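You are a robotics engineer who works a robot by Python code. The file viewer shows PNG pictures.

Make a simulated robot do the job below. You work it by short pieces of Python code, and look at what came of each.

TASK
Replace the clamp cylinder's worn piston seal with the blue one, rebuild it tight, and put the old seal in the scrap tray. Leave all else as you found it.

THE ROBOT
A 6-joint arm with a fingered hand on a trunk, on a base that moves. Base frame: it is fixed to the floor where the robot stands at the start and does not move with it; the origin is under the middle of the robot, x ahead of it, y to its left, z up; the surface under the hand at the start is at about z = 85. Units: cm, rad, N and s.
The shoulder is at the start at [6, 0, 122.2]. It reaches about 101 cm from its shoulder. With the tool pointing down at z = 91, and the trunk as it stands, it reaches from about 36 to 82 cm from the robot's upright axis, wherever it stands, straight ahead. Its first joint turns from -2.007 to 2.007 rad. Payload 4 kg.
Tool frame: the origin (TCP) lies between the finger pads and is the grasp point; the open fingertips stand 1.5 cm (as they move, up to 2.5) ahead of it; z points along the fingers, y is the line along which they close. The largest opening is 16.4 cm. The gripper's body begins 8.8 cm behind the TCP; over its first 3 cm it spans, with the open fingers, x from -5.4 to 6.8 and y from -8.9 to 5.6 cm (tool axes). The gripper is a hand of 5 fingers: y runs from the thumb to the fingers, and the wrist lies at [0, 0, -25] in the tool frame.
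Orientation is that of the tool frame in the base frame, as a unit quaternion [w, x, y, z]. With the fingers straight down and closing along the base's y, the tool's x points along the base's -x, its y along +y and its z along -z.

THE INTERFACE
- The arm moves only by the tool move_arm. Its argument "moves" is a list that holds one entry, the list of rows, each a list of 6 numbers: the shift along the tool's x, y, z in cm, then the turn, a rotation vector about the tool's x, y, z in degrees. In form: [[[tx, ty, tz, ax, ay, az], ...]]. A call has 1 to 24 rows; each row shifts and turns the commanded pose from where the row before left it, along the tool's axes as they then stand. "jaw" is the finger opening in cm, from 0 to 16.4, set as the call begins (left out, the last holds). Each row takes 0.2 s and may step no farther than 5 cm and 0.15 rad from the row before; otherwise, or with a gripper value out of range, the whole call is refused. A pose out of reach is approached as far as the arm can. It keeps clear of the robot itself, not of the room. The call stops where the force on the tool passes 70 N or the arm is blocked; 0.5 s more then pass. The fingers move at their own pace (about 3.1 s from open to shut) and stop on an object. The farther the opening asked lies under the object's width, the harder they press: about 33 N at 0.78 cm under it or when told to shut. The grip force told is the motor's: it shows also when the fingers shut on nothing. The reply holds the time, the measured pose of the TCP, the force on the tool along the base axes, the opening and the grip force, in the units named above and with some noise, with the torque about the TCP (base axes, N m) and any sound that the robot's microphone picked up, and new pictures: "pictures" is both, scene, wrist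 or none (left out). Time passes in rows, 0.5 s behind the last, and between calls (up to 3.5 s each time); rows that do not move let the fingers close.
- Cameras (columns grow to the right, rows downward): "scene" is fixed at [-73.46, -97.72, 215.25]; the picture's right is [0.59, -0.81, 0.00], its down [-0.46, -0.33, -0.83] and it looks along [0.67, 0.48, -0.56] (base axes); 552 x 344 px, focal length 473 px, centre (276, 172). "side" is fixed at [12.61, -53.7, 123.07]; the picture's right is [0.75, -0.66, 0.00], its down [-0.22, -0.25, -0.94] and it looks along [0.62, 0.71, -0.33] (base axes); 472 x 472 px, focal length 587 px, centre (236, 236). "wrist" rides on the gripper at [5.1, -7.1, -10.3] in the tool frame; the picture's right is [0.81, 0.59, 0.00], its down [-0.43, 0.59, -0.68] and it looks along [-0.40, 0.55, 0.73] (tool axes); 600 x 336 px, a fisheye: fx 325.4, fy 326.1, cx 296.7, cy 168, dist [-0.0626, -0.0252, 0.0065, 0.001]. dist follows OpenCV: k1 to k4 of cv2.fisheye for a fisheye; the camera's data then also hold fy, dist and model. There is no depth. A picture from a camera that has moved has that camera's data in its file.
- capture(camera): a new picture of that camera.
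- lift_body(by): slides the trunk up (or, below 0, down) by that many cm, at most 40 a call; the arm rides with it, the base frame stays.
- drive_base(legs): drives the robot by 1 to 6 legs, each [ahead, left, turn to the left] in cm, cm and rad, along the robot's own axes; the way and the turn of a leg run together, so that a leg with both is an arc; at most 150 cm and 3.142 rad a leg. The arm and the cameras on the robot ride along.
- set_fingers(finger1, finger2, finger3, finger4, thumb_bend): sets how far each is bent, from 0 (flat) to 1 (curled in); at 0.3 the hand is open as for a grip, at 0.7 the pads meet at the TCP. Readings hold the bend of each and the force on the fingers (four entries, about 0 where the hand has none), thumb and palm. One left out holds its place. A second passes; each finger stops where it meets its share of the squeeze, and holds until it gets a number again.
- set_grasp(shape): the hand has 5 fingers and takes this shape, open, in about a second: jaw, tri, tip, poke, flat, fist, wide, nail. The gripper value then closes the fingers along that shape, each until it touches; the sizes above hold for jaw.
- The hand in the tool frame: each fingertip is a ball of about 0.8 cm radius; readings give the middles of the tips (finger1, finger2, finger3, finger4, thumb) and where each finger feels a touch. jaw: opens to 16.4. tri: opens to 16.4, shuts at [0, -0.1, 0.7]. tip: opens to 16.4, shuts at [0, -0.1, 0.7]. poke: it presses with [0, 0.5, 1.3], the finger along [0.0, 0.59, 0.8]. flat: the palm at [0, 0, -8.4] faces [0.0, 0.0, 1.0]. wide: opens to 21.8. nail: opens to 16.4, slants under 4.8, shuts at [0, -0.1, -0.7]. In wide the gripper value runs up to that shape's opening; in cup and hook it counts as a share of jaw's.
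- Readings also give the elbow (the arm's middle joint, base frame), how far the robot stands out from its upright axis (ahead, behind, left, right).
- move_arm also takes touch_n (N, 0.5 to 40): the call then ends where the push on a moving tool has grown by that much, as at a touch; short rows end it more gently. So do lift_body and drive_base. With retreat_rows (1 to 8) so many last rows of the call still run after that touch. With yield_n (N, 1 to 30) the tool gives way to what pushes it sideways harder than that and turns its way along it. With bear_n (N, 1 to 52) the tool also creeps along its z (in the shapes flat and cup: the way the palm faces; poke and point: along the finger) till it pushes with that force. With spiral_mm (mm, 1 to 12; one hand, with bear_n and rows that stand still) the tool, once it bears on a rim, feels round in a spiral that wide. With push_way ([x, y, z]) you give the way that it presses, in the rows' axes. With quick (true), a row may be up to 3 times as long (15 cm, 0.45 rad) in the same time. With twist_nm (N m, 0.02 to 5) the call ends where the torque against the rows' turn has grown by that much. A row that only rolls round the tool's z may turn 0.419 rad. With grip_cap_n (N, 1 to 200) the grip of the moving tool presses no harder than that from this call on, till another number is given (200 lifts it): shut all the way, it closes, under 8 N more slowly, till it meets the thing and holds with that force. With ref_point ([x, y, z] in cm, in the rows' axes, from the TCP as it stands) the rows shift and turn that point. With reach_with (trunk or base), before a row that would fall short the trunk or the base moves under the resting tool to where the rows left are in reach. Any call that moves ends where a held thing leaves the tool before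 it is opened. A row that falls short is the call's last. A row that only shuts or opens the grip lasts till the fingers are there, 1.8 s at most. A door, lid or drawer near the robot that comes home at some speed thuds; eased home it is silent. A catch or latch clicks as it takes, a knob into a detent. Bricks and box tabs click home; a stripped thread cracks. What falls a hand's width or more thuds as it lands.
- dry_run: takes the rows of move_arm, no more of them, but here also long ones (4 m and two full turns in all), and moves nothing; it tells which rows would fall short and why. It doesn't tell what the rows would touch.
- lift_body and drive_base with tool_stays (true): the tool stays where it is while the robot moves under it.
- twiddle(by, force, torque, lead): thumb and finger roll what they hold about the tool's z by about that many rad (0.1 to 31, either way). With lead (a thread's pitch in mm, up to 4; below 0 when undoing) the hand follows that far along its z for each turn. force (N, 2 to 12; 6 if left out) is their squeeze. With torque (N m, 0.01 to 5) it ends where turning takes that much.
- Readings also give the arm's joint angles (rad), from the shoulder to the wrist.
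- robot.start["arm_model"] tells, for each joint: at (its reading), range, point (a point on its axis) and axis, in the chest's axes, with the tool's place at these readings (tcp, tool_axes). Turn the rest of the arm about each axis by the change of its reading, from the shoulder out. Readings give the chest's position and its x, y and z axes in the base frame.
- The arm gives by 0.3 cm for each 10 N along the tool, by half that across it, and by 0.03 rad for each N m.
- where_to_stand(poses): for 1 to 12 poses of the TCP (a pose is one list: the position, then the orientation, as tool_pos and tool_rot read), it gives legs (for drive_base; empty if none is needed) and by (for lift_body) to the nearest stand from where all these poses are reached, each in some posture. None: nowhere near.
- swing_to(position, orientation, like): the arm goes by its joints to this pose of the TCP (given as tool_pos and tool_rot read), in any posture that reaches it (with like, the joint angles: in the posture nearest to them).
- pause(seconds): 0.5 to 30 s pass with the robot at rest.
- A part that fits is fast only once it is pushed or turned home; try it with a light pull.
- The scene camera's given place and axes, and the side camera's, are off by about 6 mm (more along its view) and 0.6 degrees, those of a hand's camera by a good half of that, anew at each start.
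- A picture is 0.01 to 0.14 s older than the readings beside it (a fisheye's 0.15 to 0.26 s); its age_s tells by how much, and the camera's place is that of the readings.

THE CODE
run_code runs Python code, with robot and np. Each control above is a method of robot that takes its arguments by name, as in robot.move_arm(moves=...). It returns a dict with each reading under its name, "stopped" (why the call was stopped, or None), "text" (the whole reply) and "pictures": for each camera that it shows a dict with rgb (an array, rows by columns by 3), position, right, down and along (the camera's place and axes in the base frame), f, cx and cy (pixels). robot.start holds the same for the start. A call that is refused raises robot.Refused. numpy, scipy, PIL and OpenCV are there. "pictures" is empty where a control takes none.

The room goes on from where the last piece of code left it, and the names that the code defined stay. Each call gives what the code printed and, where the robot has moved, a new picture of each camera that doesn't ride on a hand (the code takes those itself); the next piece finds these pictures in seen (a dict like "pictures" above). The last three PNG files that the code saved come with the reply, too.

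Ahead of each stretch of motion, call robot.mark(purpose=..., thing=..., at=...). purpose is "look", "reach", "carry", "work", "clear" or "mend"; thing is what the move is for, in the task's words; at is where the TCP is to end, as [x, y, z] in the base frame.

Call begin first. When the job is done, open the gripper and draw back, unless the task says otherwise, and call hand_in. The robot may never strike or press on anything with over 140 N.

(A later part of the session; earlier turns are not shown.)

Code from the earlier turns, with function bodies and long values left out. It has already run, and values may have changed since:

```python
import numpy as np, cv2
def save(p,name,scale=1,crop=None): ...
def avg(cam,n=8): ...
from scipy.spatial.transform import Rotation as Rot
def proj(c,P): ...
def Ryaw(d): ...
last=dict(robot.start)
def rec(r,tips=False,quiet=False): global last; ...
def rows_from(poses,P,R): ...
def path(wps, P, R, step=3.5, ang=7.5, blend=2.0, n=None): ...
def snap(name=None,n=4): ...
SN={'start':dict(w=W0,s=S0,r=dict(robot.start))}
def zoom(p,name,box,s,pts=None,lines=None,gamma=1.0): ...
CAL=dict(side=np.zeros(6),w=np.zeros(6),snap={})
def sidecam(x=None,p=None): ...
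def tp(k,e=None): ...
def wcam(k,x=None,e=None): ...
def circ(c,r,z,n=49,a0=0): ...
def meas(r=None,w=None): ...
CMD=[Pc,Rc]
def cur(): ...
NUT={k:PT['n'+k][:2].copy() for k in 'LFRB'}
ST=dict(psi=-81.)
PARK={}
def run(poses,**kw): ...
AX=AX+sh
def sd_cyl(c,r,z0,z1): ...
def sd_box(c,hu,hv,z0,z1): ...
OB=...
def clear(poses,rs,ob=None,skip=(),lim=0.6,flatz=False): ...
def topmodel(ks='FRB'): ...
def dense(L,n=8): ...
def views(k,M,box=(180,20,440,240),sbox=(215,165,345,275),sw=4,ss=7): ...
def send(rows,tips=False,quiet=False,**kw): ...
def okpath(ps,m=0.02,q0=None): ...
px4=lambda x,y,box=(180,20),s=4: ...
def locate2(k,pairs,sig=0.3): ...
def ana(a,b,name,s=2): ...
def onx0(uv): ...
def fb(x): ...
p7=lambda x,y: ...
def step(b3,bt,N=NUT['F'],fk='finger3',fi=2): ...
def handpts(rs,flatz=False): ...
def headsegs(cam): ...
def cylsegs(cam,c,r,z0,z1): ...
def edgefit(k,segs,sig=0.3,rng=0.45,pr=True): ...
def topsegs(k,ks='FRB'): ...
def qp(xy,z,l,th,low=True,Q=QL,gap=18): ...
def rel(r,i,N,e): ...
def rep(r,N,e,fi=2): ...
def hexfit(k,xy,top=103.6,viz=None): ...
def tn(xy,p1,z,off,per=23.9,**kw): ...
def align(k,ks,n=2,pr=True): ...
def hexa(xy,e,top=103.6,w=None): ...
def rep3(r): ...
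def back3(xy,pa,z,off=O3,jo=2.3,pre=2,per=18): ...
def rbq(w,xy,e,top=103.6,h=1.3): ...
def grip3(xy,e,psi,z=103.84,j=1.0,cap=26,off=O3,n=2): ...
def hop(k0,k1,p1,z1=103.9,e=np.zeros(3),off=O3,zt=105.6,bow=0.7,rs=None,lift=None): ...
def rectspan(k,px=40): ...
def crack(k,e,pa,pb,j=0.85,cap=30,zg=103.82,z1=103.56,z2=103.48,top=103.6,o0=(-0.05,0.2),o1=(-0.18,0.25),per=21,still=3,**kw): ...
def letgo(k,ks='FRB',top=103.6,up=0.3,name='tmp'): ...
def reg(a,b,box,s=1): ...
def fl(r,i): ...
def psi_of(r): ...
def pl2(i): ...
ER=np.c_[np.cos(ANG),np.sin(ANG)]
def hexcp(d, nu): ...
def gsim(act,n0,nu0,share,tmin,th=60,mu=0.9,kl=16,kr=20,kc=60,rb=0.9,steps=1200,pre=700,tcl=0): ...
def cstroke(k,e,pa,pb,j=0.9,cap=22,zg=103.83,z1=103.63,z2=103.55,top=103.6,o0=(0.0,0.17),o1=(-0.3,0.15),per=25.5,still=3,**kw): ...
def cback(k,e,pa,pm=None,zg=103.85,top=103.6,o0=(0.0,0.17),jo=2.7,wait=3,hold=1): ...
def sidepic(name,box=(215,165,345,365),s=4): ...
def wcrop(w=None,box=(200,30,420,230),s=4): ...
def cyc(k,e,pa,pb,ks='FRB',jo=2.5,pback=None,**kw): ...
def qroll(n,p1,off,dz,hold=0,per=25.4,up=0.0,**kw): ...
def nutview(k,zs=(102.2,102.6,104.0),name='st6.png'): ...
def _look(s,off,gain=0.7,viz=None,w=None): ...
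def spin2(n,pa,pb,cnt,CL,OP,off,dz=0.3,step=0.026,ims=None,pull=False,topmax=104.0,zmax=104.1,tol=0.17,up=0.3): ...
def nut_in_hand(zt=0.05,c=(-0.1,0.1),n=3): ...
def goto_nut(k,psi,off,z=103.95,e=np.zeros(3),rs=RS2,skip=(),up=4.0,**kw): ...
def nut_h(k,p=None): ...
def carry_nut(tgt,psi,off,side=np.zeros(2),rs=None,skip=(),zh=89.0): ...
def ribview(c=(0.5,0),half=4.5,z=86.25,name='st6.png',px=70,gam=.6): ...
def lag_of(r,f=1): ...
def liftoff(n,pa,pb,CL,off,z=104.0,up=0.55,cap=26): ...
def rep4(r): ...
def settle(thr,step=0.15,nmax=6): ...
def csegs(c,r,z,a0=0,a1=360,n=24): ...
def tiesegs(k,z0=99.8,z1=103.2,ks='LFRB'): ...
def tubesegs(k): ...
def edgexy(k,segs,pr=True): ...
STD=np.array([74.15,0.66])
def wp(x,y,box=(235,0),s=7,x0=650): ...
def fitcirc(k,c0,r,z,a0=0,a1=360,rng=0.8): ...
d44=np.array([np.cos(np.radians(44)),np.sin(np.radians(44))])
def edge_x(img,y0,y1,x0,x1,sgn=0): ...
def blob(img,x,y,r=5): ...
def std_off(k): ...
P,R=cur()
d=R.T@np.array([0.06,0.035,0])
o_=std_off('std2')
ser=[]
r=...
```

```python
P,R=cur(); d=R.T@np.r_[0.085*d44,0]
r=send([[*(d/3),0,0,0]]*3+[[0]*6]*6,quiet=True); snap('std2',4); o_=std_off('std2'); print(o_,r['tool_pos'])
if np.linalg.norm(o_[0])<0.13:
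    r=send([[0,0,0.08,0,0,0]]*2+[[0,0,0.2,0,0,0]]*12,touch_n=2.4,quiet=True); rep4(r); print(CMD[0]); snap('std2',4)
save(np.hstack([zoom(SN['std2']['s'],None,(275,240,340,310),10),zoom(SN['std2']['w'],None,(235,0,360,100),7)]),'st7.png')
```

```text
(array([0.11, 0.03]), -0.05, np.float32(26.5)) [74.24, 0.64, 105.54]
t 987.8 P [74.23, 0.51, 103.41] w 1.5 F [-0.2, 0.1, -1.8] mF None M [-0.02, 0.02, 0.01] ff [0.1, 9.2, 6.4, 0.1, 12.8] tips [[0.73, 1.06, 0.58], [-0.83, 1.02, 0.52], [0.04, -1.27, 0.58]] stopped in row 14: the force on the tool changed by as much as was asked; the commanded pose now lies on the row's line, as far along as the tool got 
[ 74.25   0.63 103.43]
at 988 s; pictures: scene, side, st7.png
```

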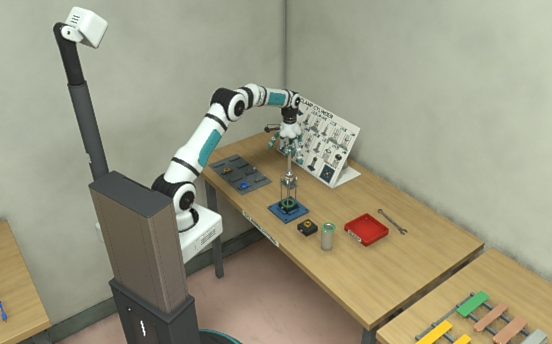

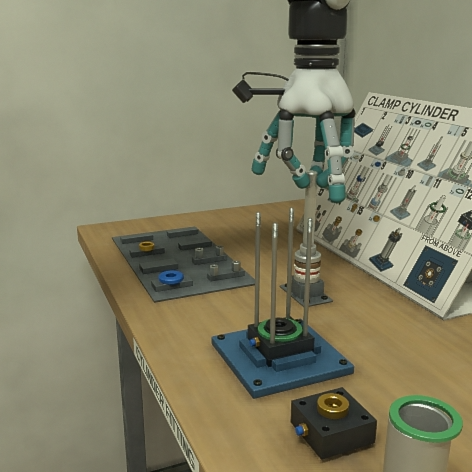

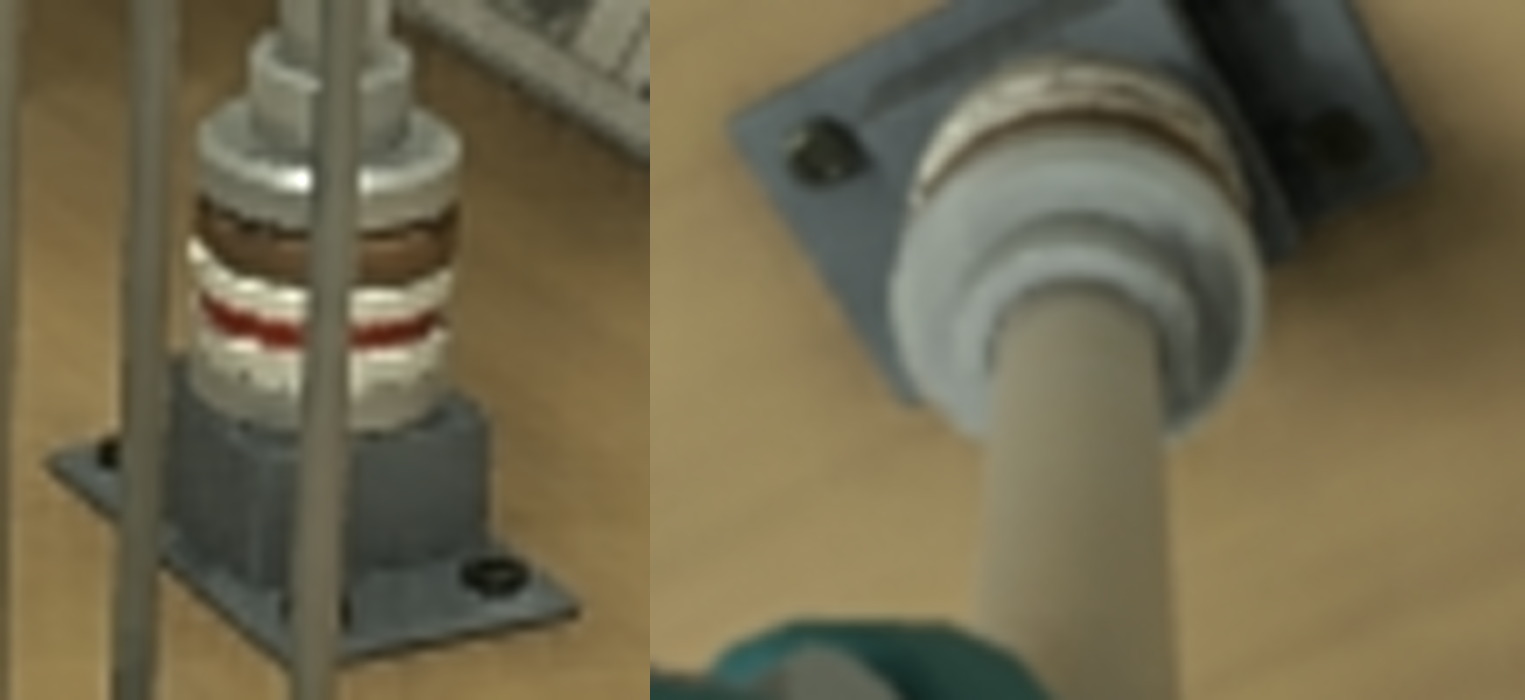

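```python
r=send([[0,0,0.1,0,0,0]],quiet=True); print(r['force']); PARK['rod']=dict(P=CMD[0].copy(),psi=-100)
robot.mark(purpose='clear',thing='piston rod',at=[float(x) for x in CMD[0]])
r=rec(robot.set_fingers(finger1=0.0,finger4=0.0,finger2=.47,finger3=.47,thumb_bend=.64),quiet=True); print(r['fingertips'],r['bend'],r['force'])
snap('std3',6); Pk=tp('std3',np.zeros(6))[0]; print(Pk,CMD[0],meas()[0])
fo=fitcirc('std3',STD,1.95,91.85); top=fitcirc('std3',STD,0.75,103.97); print(fo,top)
def Rt(psi,th): return Ryaw(psi)@Rot.from_rotvec([np.radians(-th),0,0]).as_matrix()
print(Rt(-92,20).T@[0,0,1])
save(np.hstack([zoom(SN['std3']['s'],None,(275,240,340,310),10,lines=[proj(sidecam(),circ(STD,1.95,z)) for z in (88,90,92)]),zoom(SN['std3']['w'],None,(235,0,360,175),4,lines=[proj(wcam('std3',e=np.zeros(6)),m) for m in (circ(fo,1.95,91.85),circ(top,.75,103.97))])]),'st7.png')
```

```text
[0.0, 0.1, -0.3]
[[11.21, -3.6, -1.1], [1.64, 2.33, 0.55], [-1.67, 2.2, 0.48], [-11.11, -3.59, -1.05], [-0.01, -2.04, 0.59]] [0.0, 0.61, 0.61, 0.03, 0.64] [-0.5, 1.3, 0.4]
[ 74.25   0.62 103.22] [ 74.25   0.63 103.33] [ 74.25   0.62 103.22]
[74.22  0.85] [74.27  0.87]
[ 0.    0.34 -0.94]
at 989 s; pictures: scene, side, st7.png
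```

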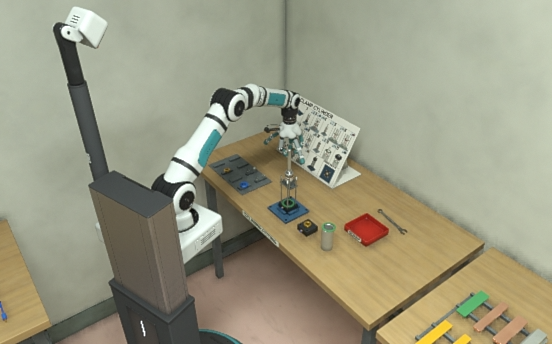

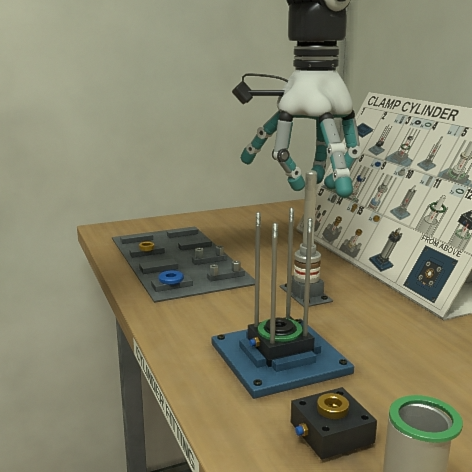

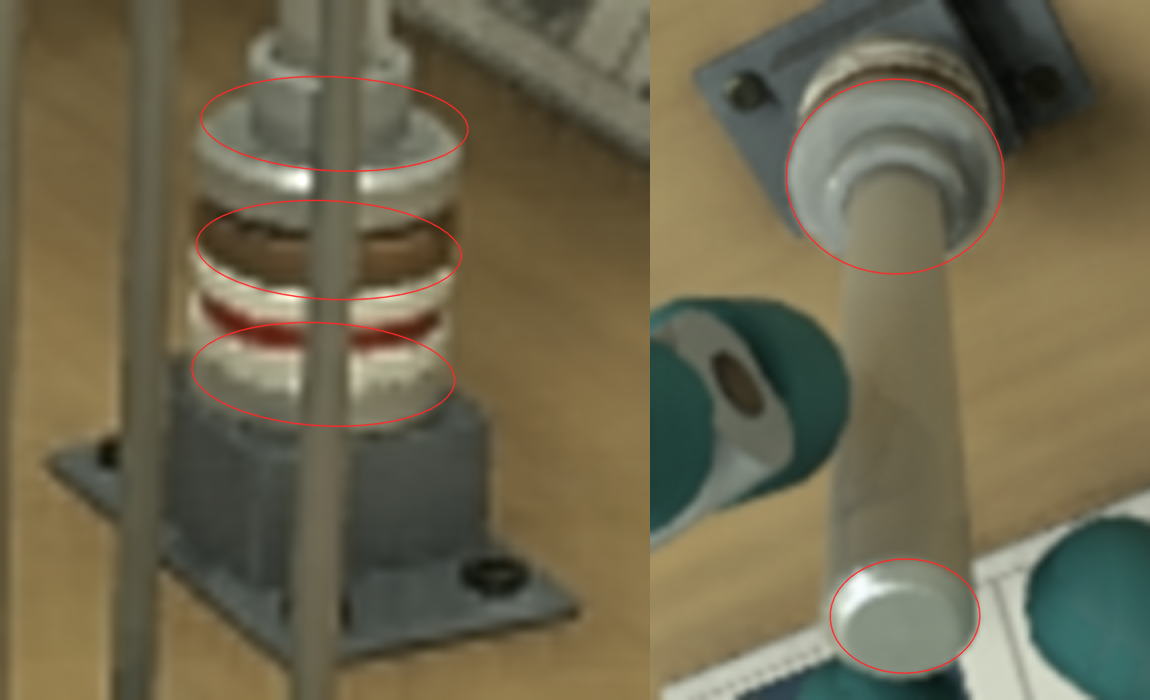

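```python
SX=np.array([74.24,0.78]); Qr=np.array([0,3.25,0.78])
def rpose(xy,z,psi,th,Q=None):
    R=Rt(psi,th); return np.r_[xy,z]-R@(Qr if Q is None else Q),R
OB3={'rod':sd_cyl(SX,0.8,91,104.0),'stack':sd_cyl(SX,1.95,87.8,91.92),'hub':sd_cyl(SX,1.22,91,93.1),'stand':sd_box(SX,2.0,2.0,85.2,87.8),'table':OB['table'],'cap':sd_box(AX[:2],3.0,3.0,86,89.3),'plate':sd_box(AX[:2],6.4,6.4,85,86.4),'nuts':sd_box(np.array([68.5,12.9]),3,.8,85,87.7),'blue':sd_cyl(np.array([59.96,15.77]),2,85,87.5),'nuts2':sd_box(np.array([71.2,20.1]),3,.8,85,87.7),'wiper':sd_cyl(np.array([64.7,30.05]),1.4,85,87.5)}
for k in 'LFRB': OB3['t'+k]=sd_cyl(np.array(NUT[k]),0.27,88.9,103.5)
def palmgap(ps,xy=SX,top=104.0):
    out=9
    for P,R in ps:
        L=(np.c_[np.tile(xy,(40,1)),np.linspace(91,top,40)]-P)@R; rr=np.hypot(L[:,0],L[:,1])-0.8
        out=min(out,np.hypot(np.maximum(rr-5.6,0),np.maximum(L[:,2]+8.6,0)).min())
    return round(float(out),2)
P,R=cur()
ps=path([rpose(SX,103.0,-96,8,np.array([0,2.0,0.78])),rpose(SX,100.5,-92,20),rpose(SX,93.5,-92,20)],P,R,step=1.6,ang=6,blend=0.6)+[rpose(SX,z,-92,20) for z in (92.3,91.3,90.72)]
clear(ps,[11.8,5.6,5.6,11.8,2.0],ob=OB3,lim=1.5); print(len(ps),palmgap(ps)); okp=okpath(ps); print(okp)
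print(robot.dry_run(moves=[rows_from(ps,P,R)])['text'][:300])
r=rec(robot.pause(seconds=0.5),quiet=True); print(r['fingertips'],r['bend'])
```

```text
{'rod': (0.58, 'palm', 9), 'stack': (0.91, '2.3', 12), 'nuts': (1.48, '1.3', 12)}
13 0.25
joint margin [1.93 0.96 0.87 2.79 0.36 2.83] max step 0.17 end [-0.02  0.82  1.67 -0.07  0.31  0.12]
True
every row is in reach
fingertips at the last pose, as now bent (base frame): [[67.5, 12.2, 90.1], [73.3, 2.5, 90.6], [73.1, -0.8, 90.6], [66.8, -10.1, 90.1], [69.2, 0.9, 89.1]]
[[11.21, -3.6, -1.1], [2.34, 3.23, 0.69], [-2.26, 3.08, 0.75], [-11.2, -3.5, -1.0], [-0.01, -2.04, 0.59]] [0.0, 0.55, 0.55, 0.01, 0.64]
at 990 s; pictures: scene, side
```

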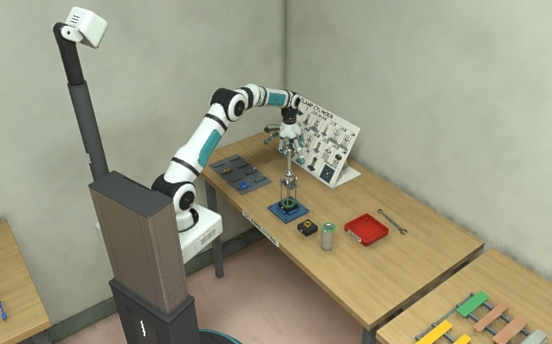

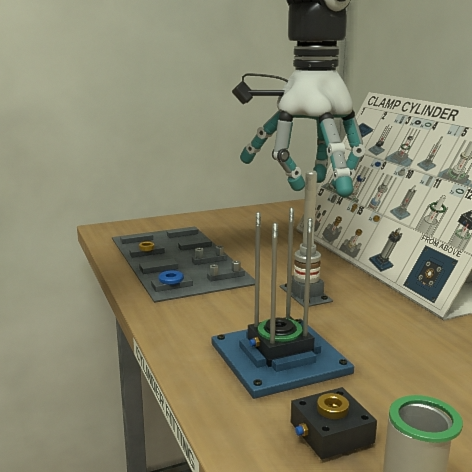

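```python
Qr=np.array([0,3.25,0.38]); TH=21
robot.mark(purpose='reach',thing='worn piston seal',at=[float(x) for x in rpose(SX,90.72,-92,TH)[0]])
P,R=cur()
ps=path([rpose(SX,103.0,-96,8,np.array([0,2.0,0.5])),rpose(SX,100.0,-92,TH),rpose(SX,97.5,-92,TH)],P,R,step=1.5,ang=6,blend=0.6)
r=run(ps,quiet=True); ST['psi']=-92.; print(r['fingertips'],r['bend'],r['force'])
r=rec(robot.set_fingers(thumb_bend=.745),quiet=True); print(r['fingertips'],r['bend'],r['force'])
snap('sl0',4); cw=wcam('sl0',e=np.zeros(6)); print(tp('sl0',np.zeros(6))[0]-CMD[0])
fo=fitcirc('sl0',SX,1.95,91.85); print(fo)
save(np.hstack([zoom(SN['sl0']['s'],None,(230,130,370,310),4),zoom(SN['sl0']['w'],None,(200,0,440,240),3,lines=[proj(cw,circ(fo,1.95,91.85)),proj(cw,circ(SX,.8,104))])]),'st7.png')
```

```text
[[11.21, -3.6, -1.1], [3.16, 4.39, 0.8], [-3.16, 4.43, 0.69], [-11.17, -3.51, -1.15], [-0.01, -2.04, 0.59]] [0.0, 0.47, 0.47, 0.0, 0.64] [0.9, 0.8, 0.4]
[[11.21, -3.6, -1.1], [3.16, 4.39, 0.8], [-3.16, 4.43, 0.69], [-11.17, -3.51, -1.15], [0.04, -0.13, 0.13]] [0.0, 0.47, 0.47, 0.0, 0.75] [0.1, -0.5, 0.2]
[-0.08 -0.01 -0.01]
[73.94  0.83]
at 993 s; pictures: scene, side, st7.png
```

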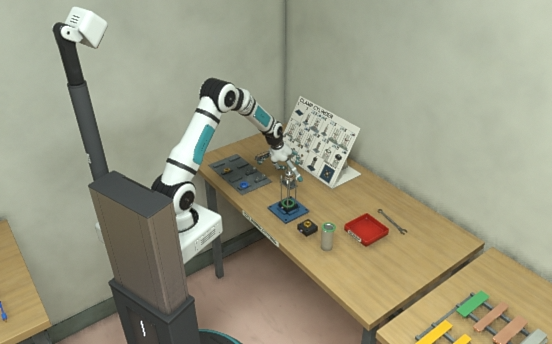

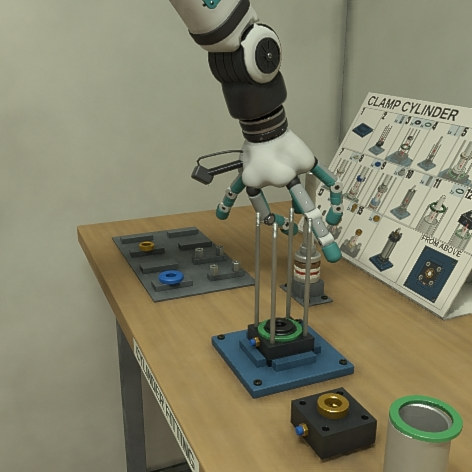

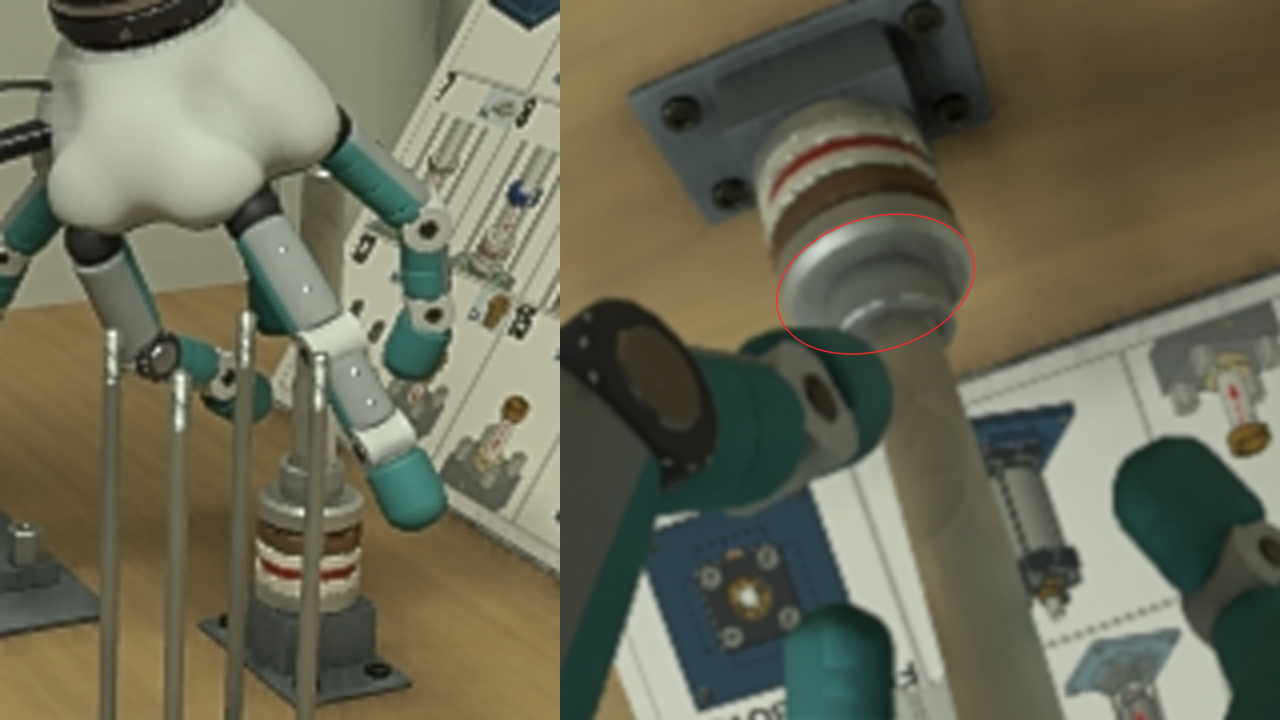

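```python
P,R=cur(); xy=SX+[-0.1,0.03]
ps=[rpose(xy,z,-92,TH) for z in (96.2,94.8,93.4,92.2,91.3,90.8)]
r=send(rows_from(ps,P,R)+[[0]*6],touch_n=3,quiet=True); rep4(r)
snap('sl1',6); cw=wcam('sl1',e=np.zeros(6)); Pk,Rk=tp('sl1',np.zeros(6)); print(Pk-CMD[0])
def balls(r,P,R):
    T=np.array(r['fingertips']); return [P+R@(T[i]+0.27*np.r_[ER[i],0]) for i in (1,2,4)]
Bc=balls(r,Pk,Rk); print(np.round(Bc,2))
def sph(cam,c,rad=0.9):
    d=np.array(cam['position'])-c; d/=np.linalg.norm(d); a=np.cross(d,[0,0,1]); a/=np.linalg.norm(a); b=np.cross(d,a); t=np.linspace(0,2*np.pi,30); return c+rad*(np.outer(np.cos(t),a)+np.outer(np.sin(t),b))
M=[circ(SX,1.95,z) for z in (90.16,91.03,91.85)]
save(np.hstack([zoom(SN['sl1']['s'],None,(265,215,355,305),8,lines=[proj(sidecam(),sph(sidecam(),c)) for c in Bc]),zoom(SN['sl1']['w'],None,(240,60,420,240),4,lines=[proj(cw,m) for m in M]+[proj(cw,sph(cw,c)) for c in Bc])]),'st7.png')
```

```text
t 996.0 P [70.9, 0.87, 89.95] w 10.3 F [-0.6, 0.4, 1.1] mF None M [-0.01, 0.0, 0.02] ff [0.1, 0.0, 0.1, 0.0, 0.0] tips [[3.16, 4.39, 0.8], [-3.16, 4.43, 0.69], [0.04, -0.13, 0.13]]  
[-0.07  0.01 -0.11]
[[75.61  4.07 90.79]
 [75.36 -2.56 90.9 ]
 [70.58  0.98 89.62]]
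at 996 s; pictures: scene, side, st7.png
```

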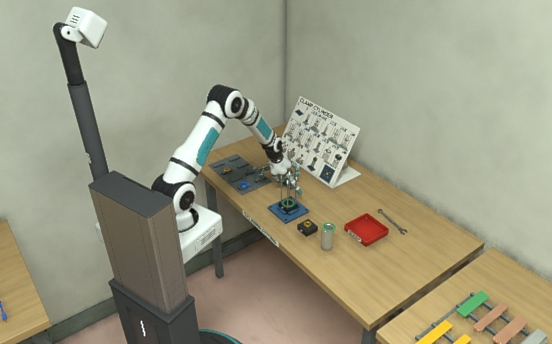

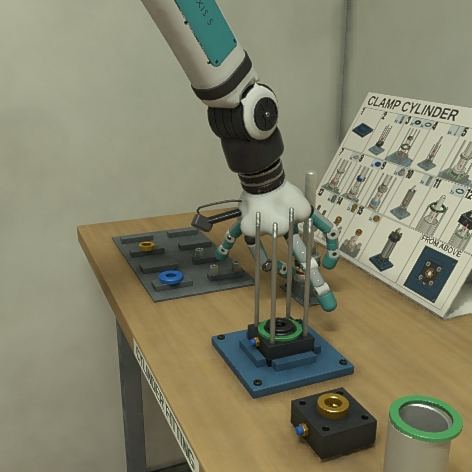

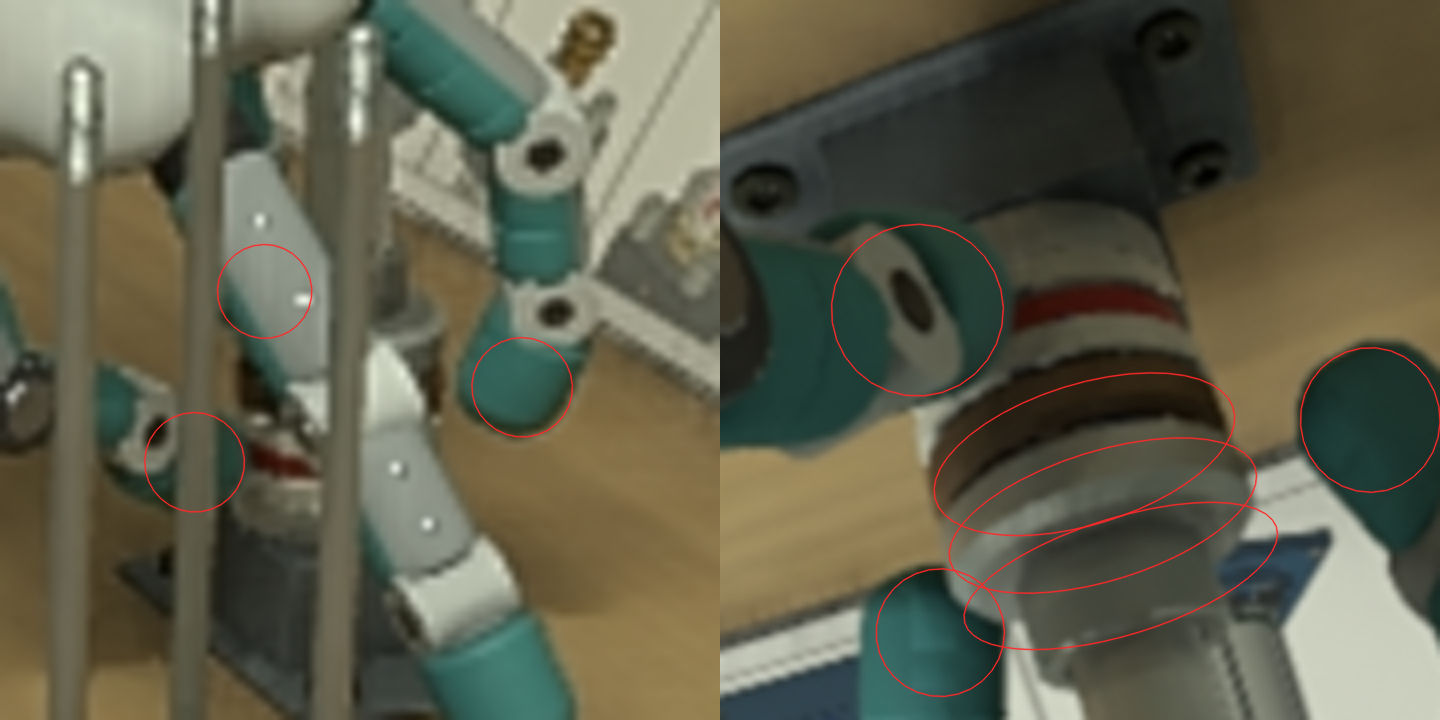

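```python
import inspect
snap('sl2',n=8)
k='sl2'
print(SN[k].keys())
P,R=tp(k); print(P,R.round(3))
c=wcam(k)
zoom(SN[k]['w'],'w0.png',(170,40,450,300),5,gamma=0.7)
sd=avg('side',8)
zoom(sd,'s0.png',(200,120,472,400),5,gamma=0.8)
```

```text
dict_keys(['w', 's', 'r'])
[70.9   0.93 89.88] [[ 0.04  0.93  0.36]
 [ 1.   -0.04 -0.01]
 [ 0.    0.36 -0.93]]
at 996 s; pictures: w0.png, s0.png
```

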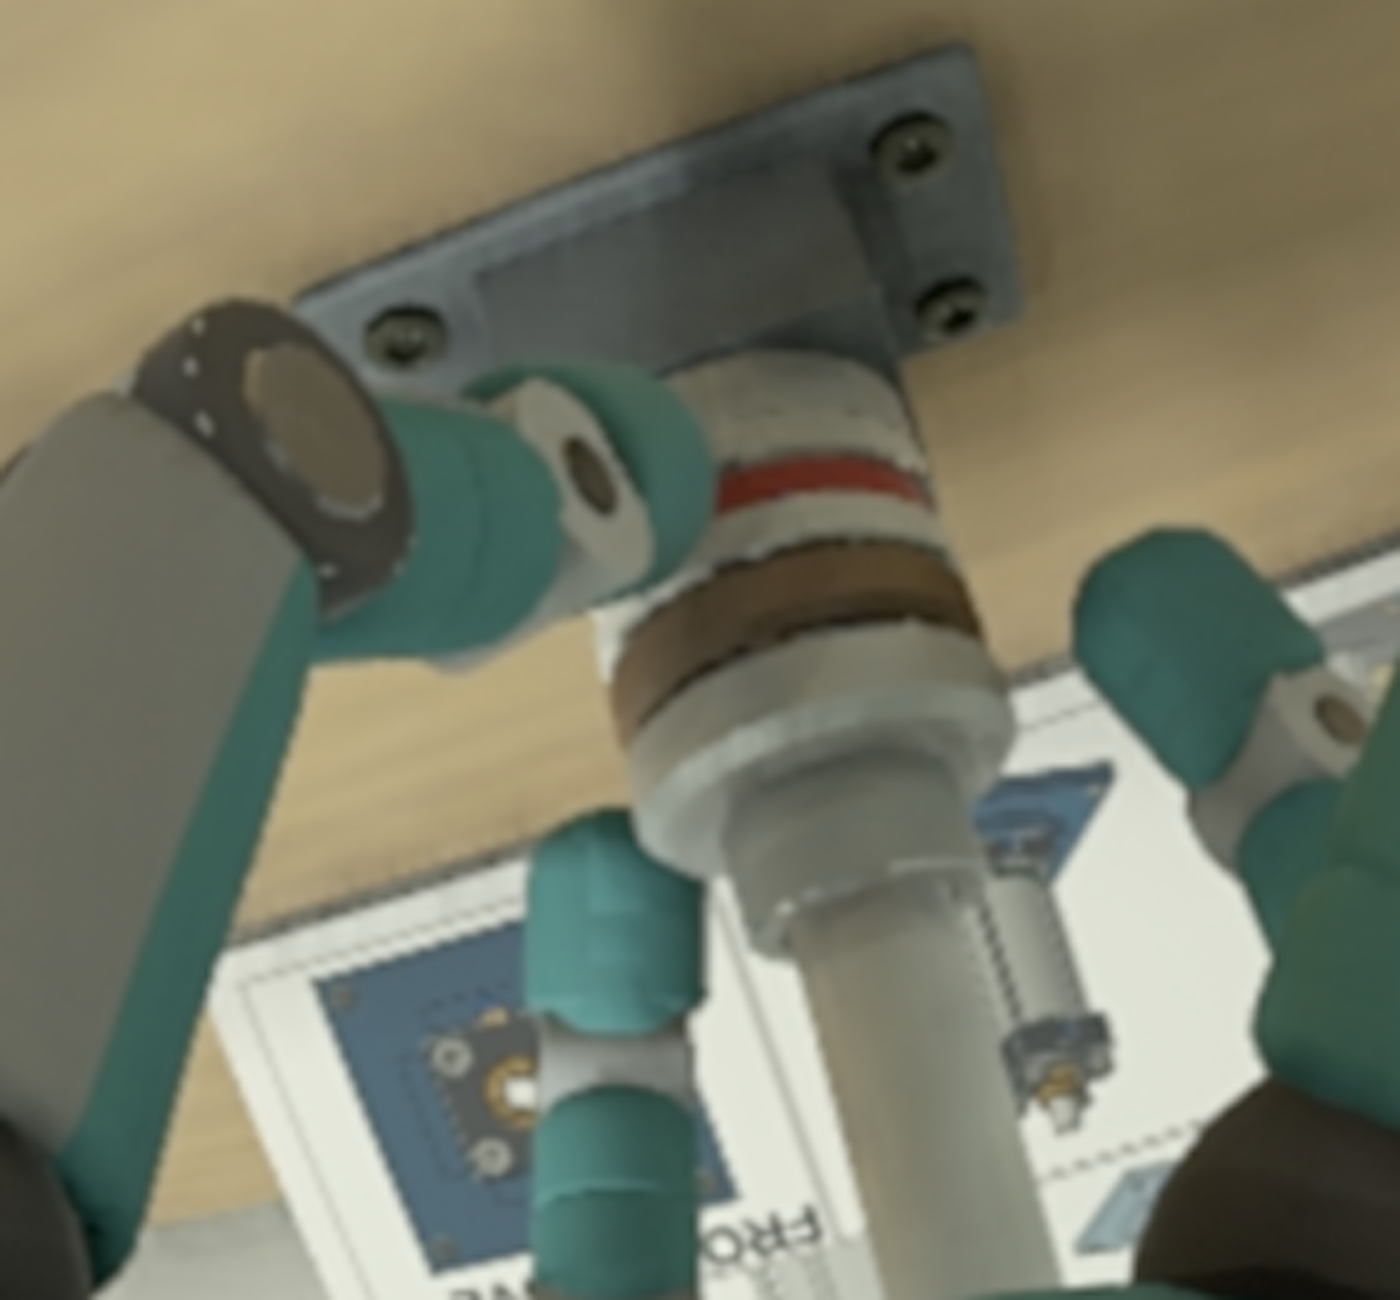

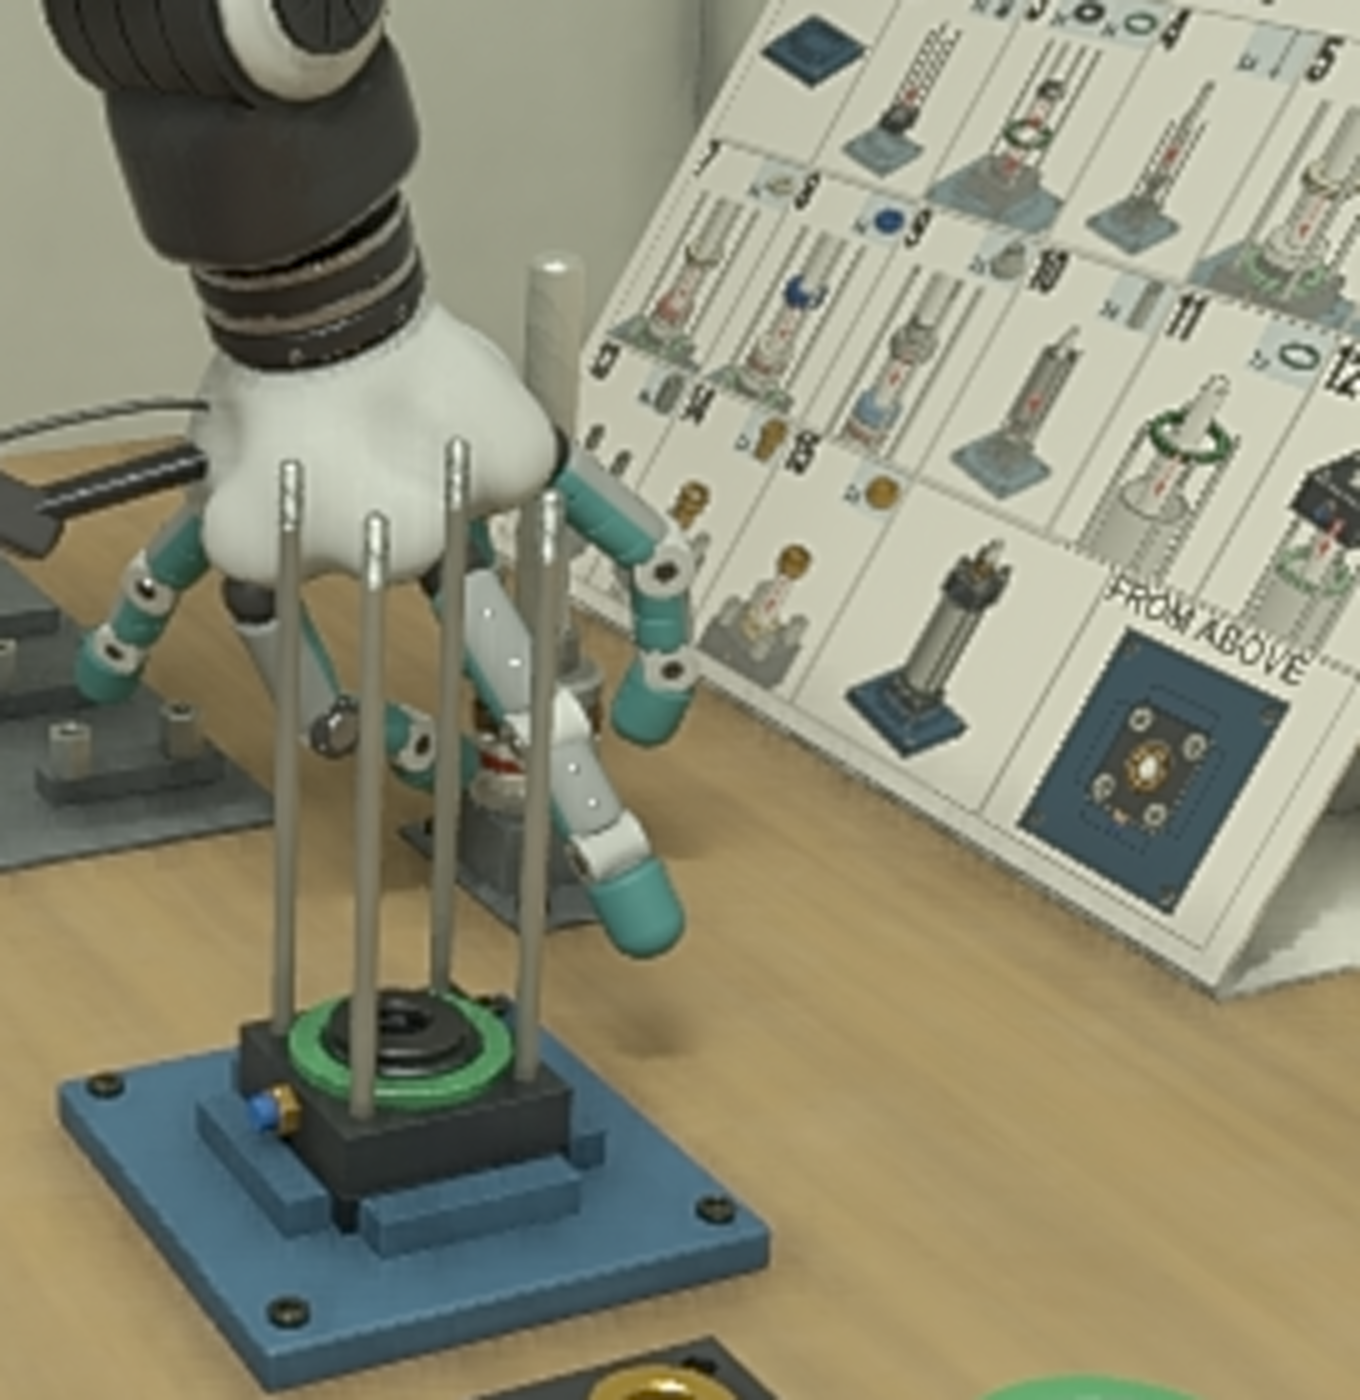

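```python
k='sl2'; CAL['snap'].pop(k,None)
c=wcam(k,e=np.zeros(6)); print(c['position'])
def stackl(c,xy,dz=0):
    L=[]
    for r_,z_ in ((1.95,90.16),(1.95,91.03),(1.95,91.9),(1.2,93.1),(1.2,91.9),(1.95,87.8)):
        L.append(proj(c,circ(xy,r_,z_+dz)))
    d=np.array(xy)-np.array(c['position'][:2]); D=np.linalg.norm(d); d/=D; n=np.array([-d[1],d[0]])
    for r_,z0,z1 in ((0.8,93.1,104),(1.95,87.8,91.9),(1.2,91.9,93.1)):
        s=r_/D
        for sg in(1,-1):
            p=np.array(xy)+r_*(sg*n*np.sqrt(1-s*s)-d*s); L.append(proj(c,np.c_[np.tile(p,(10,1)),np.linspace(z0,z1,10)+dz]))
    return L
P,R=tp(k)
B=balls(last,P,R); print(np.round(B,2))
L=stackl(c,SX)+[proj(c,sph(c,b)) for b in B]
zoom(SN[k]['w'],'w0.png',(250,70,450,300),7,lines=L,gamma=0.7)
zoom(SN[k]['w'],'w1.png',(250,70,450,300),7,gamma=0.7)
cs=sidecam(p=SN[k]['s'])
L=stackl(cs,SX)+[proj(cs,sph(cs,b)) for b in B]
zoom(SN[k]['s'],'s0.png',(260,160,360,320),9,lines=L,gamma=0.8)
```

```text
[60.79  6.38 97.38]
[[75.61  4.07 90.79]
 [75.36 -2.56 90.9 ]
 [70.58  0.98 89.62]]
at 996 s; pictures: w0.png, w1.png, s0.png
```

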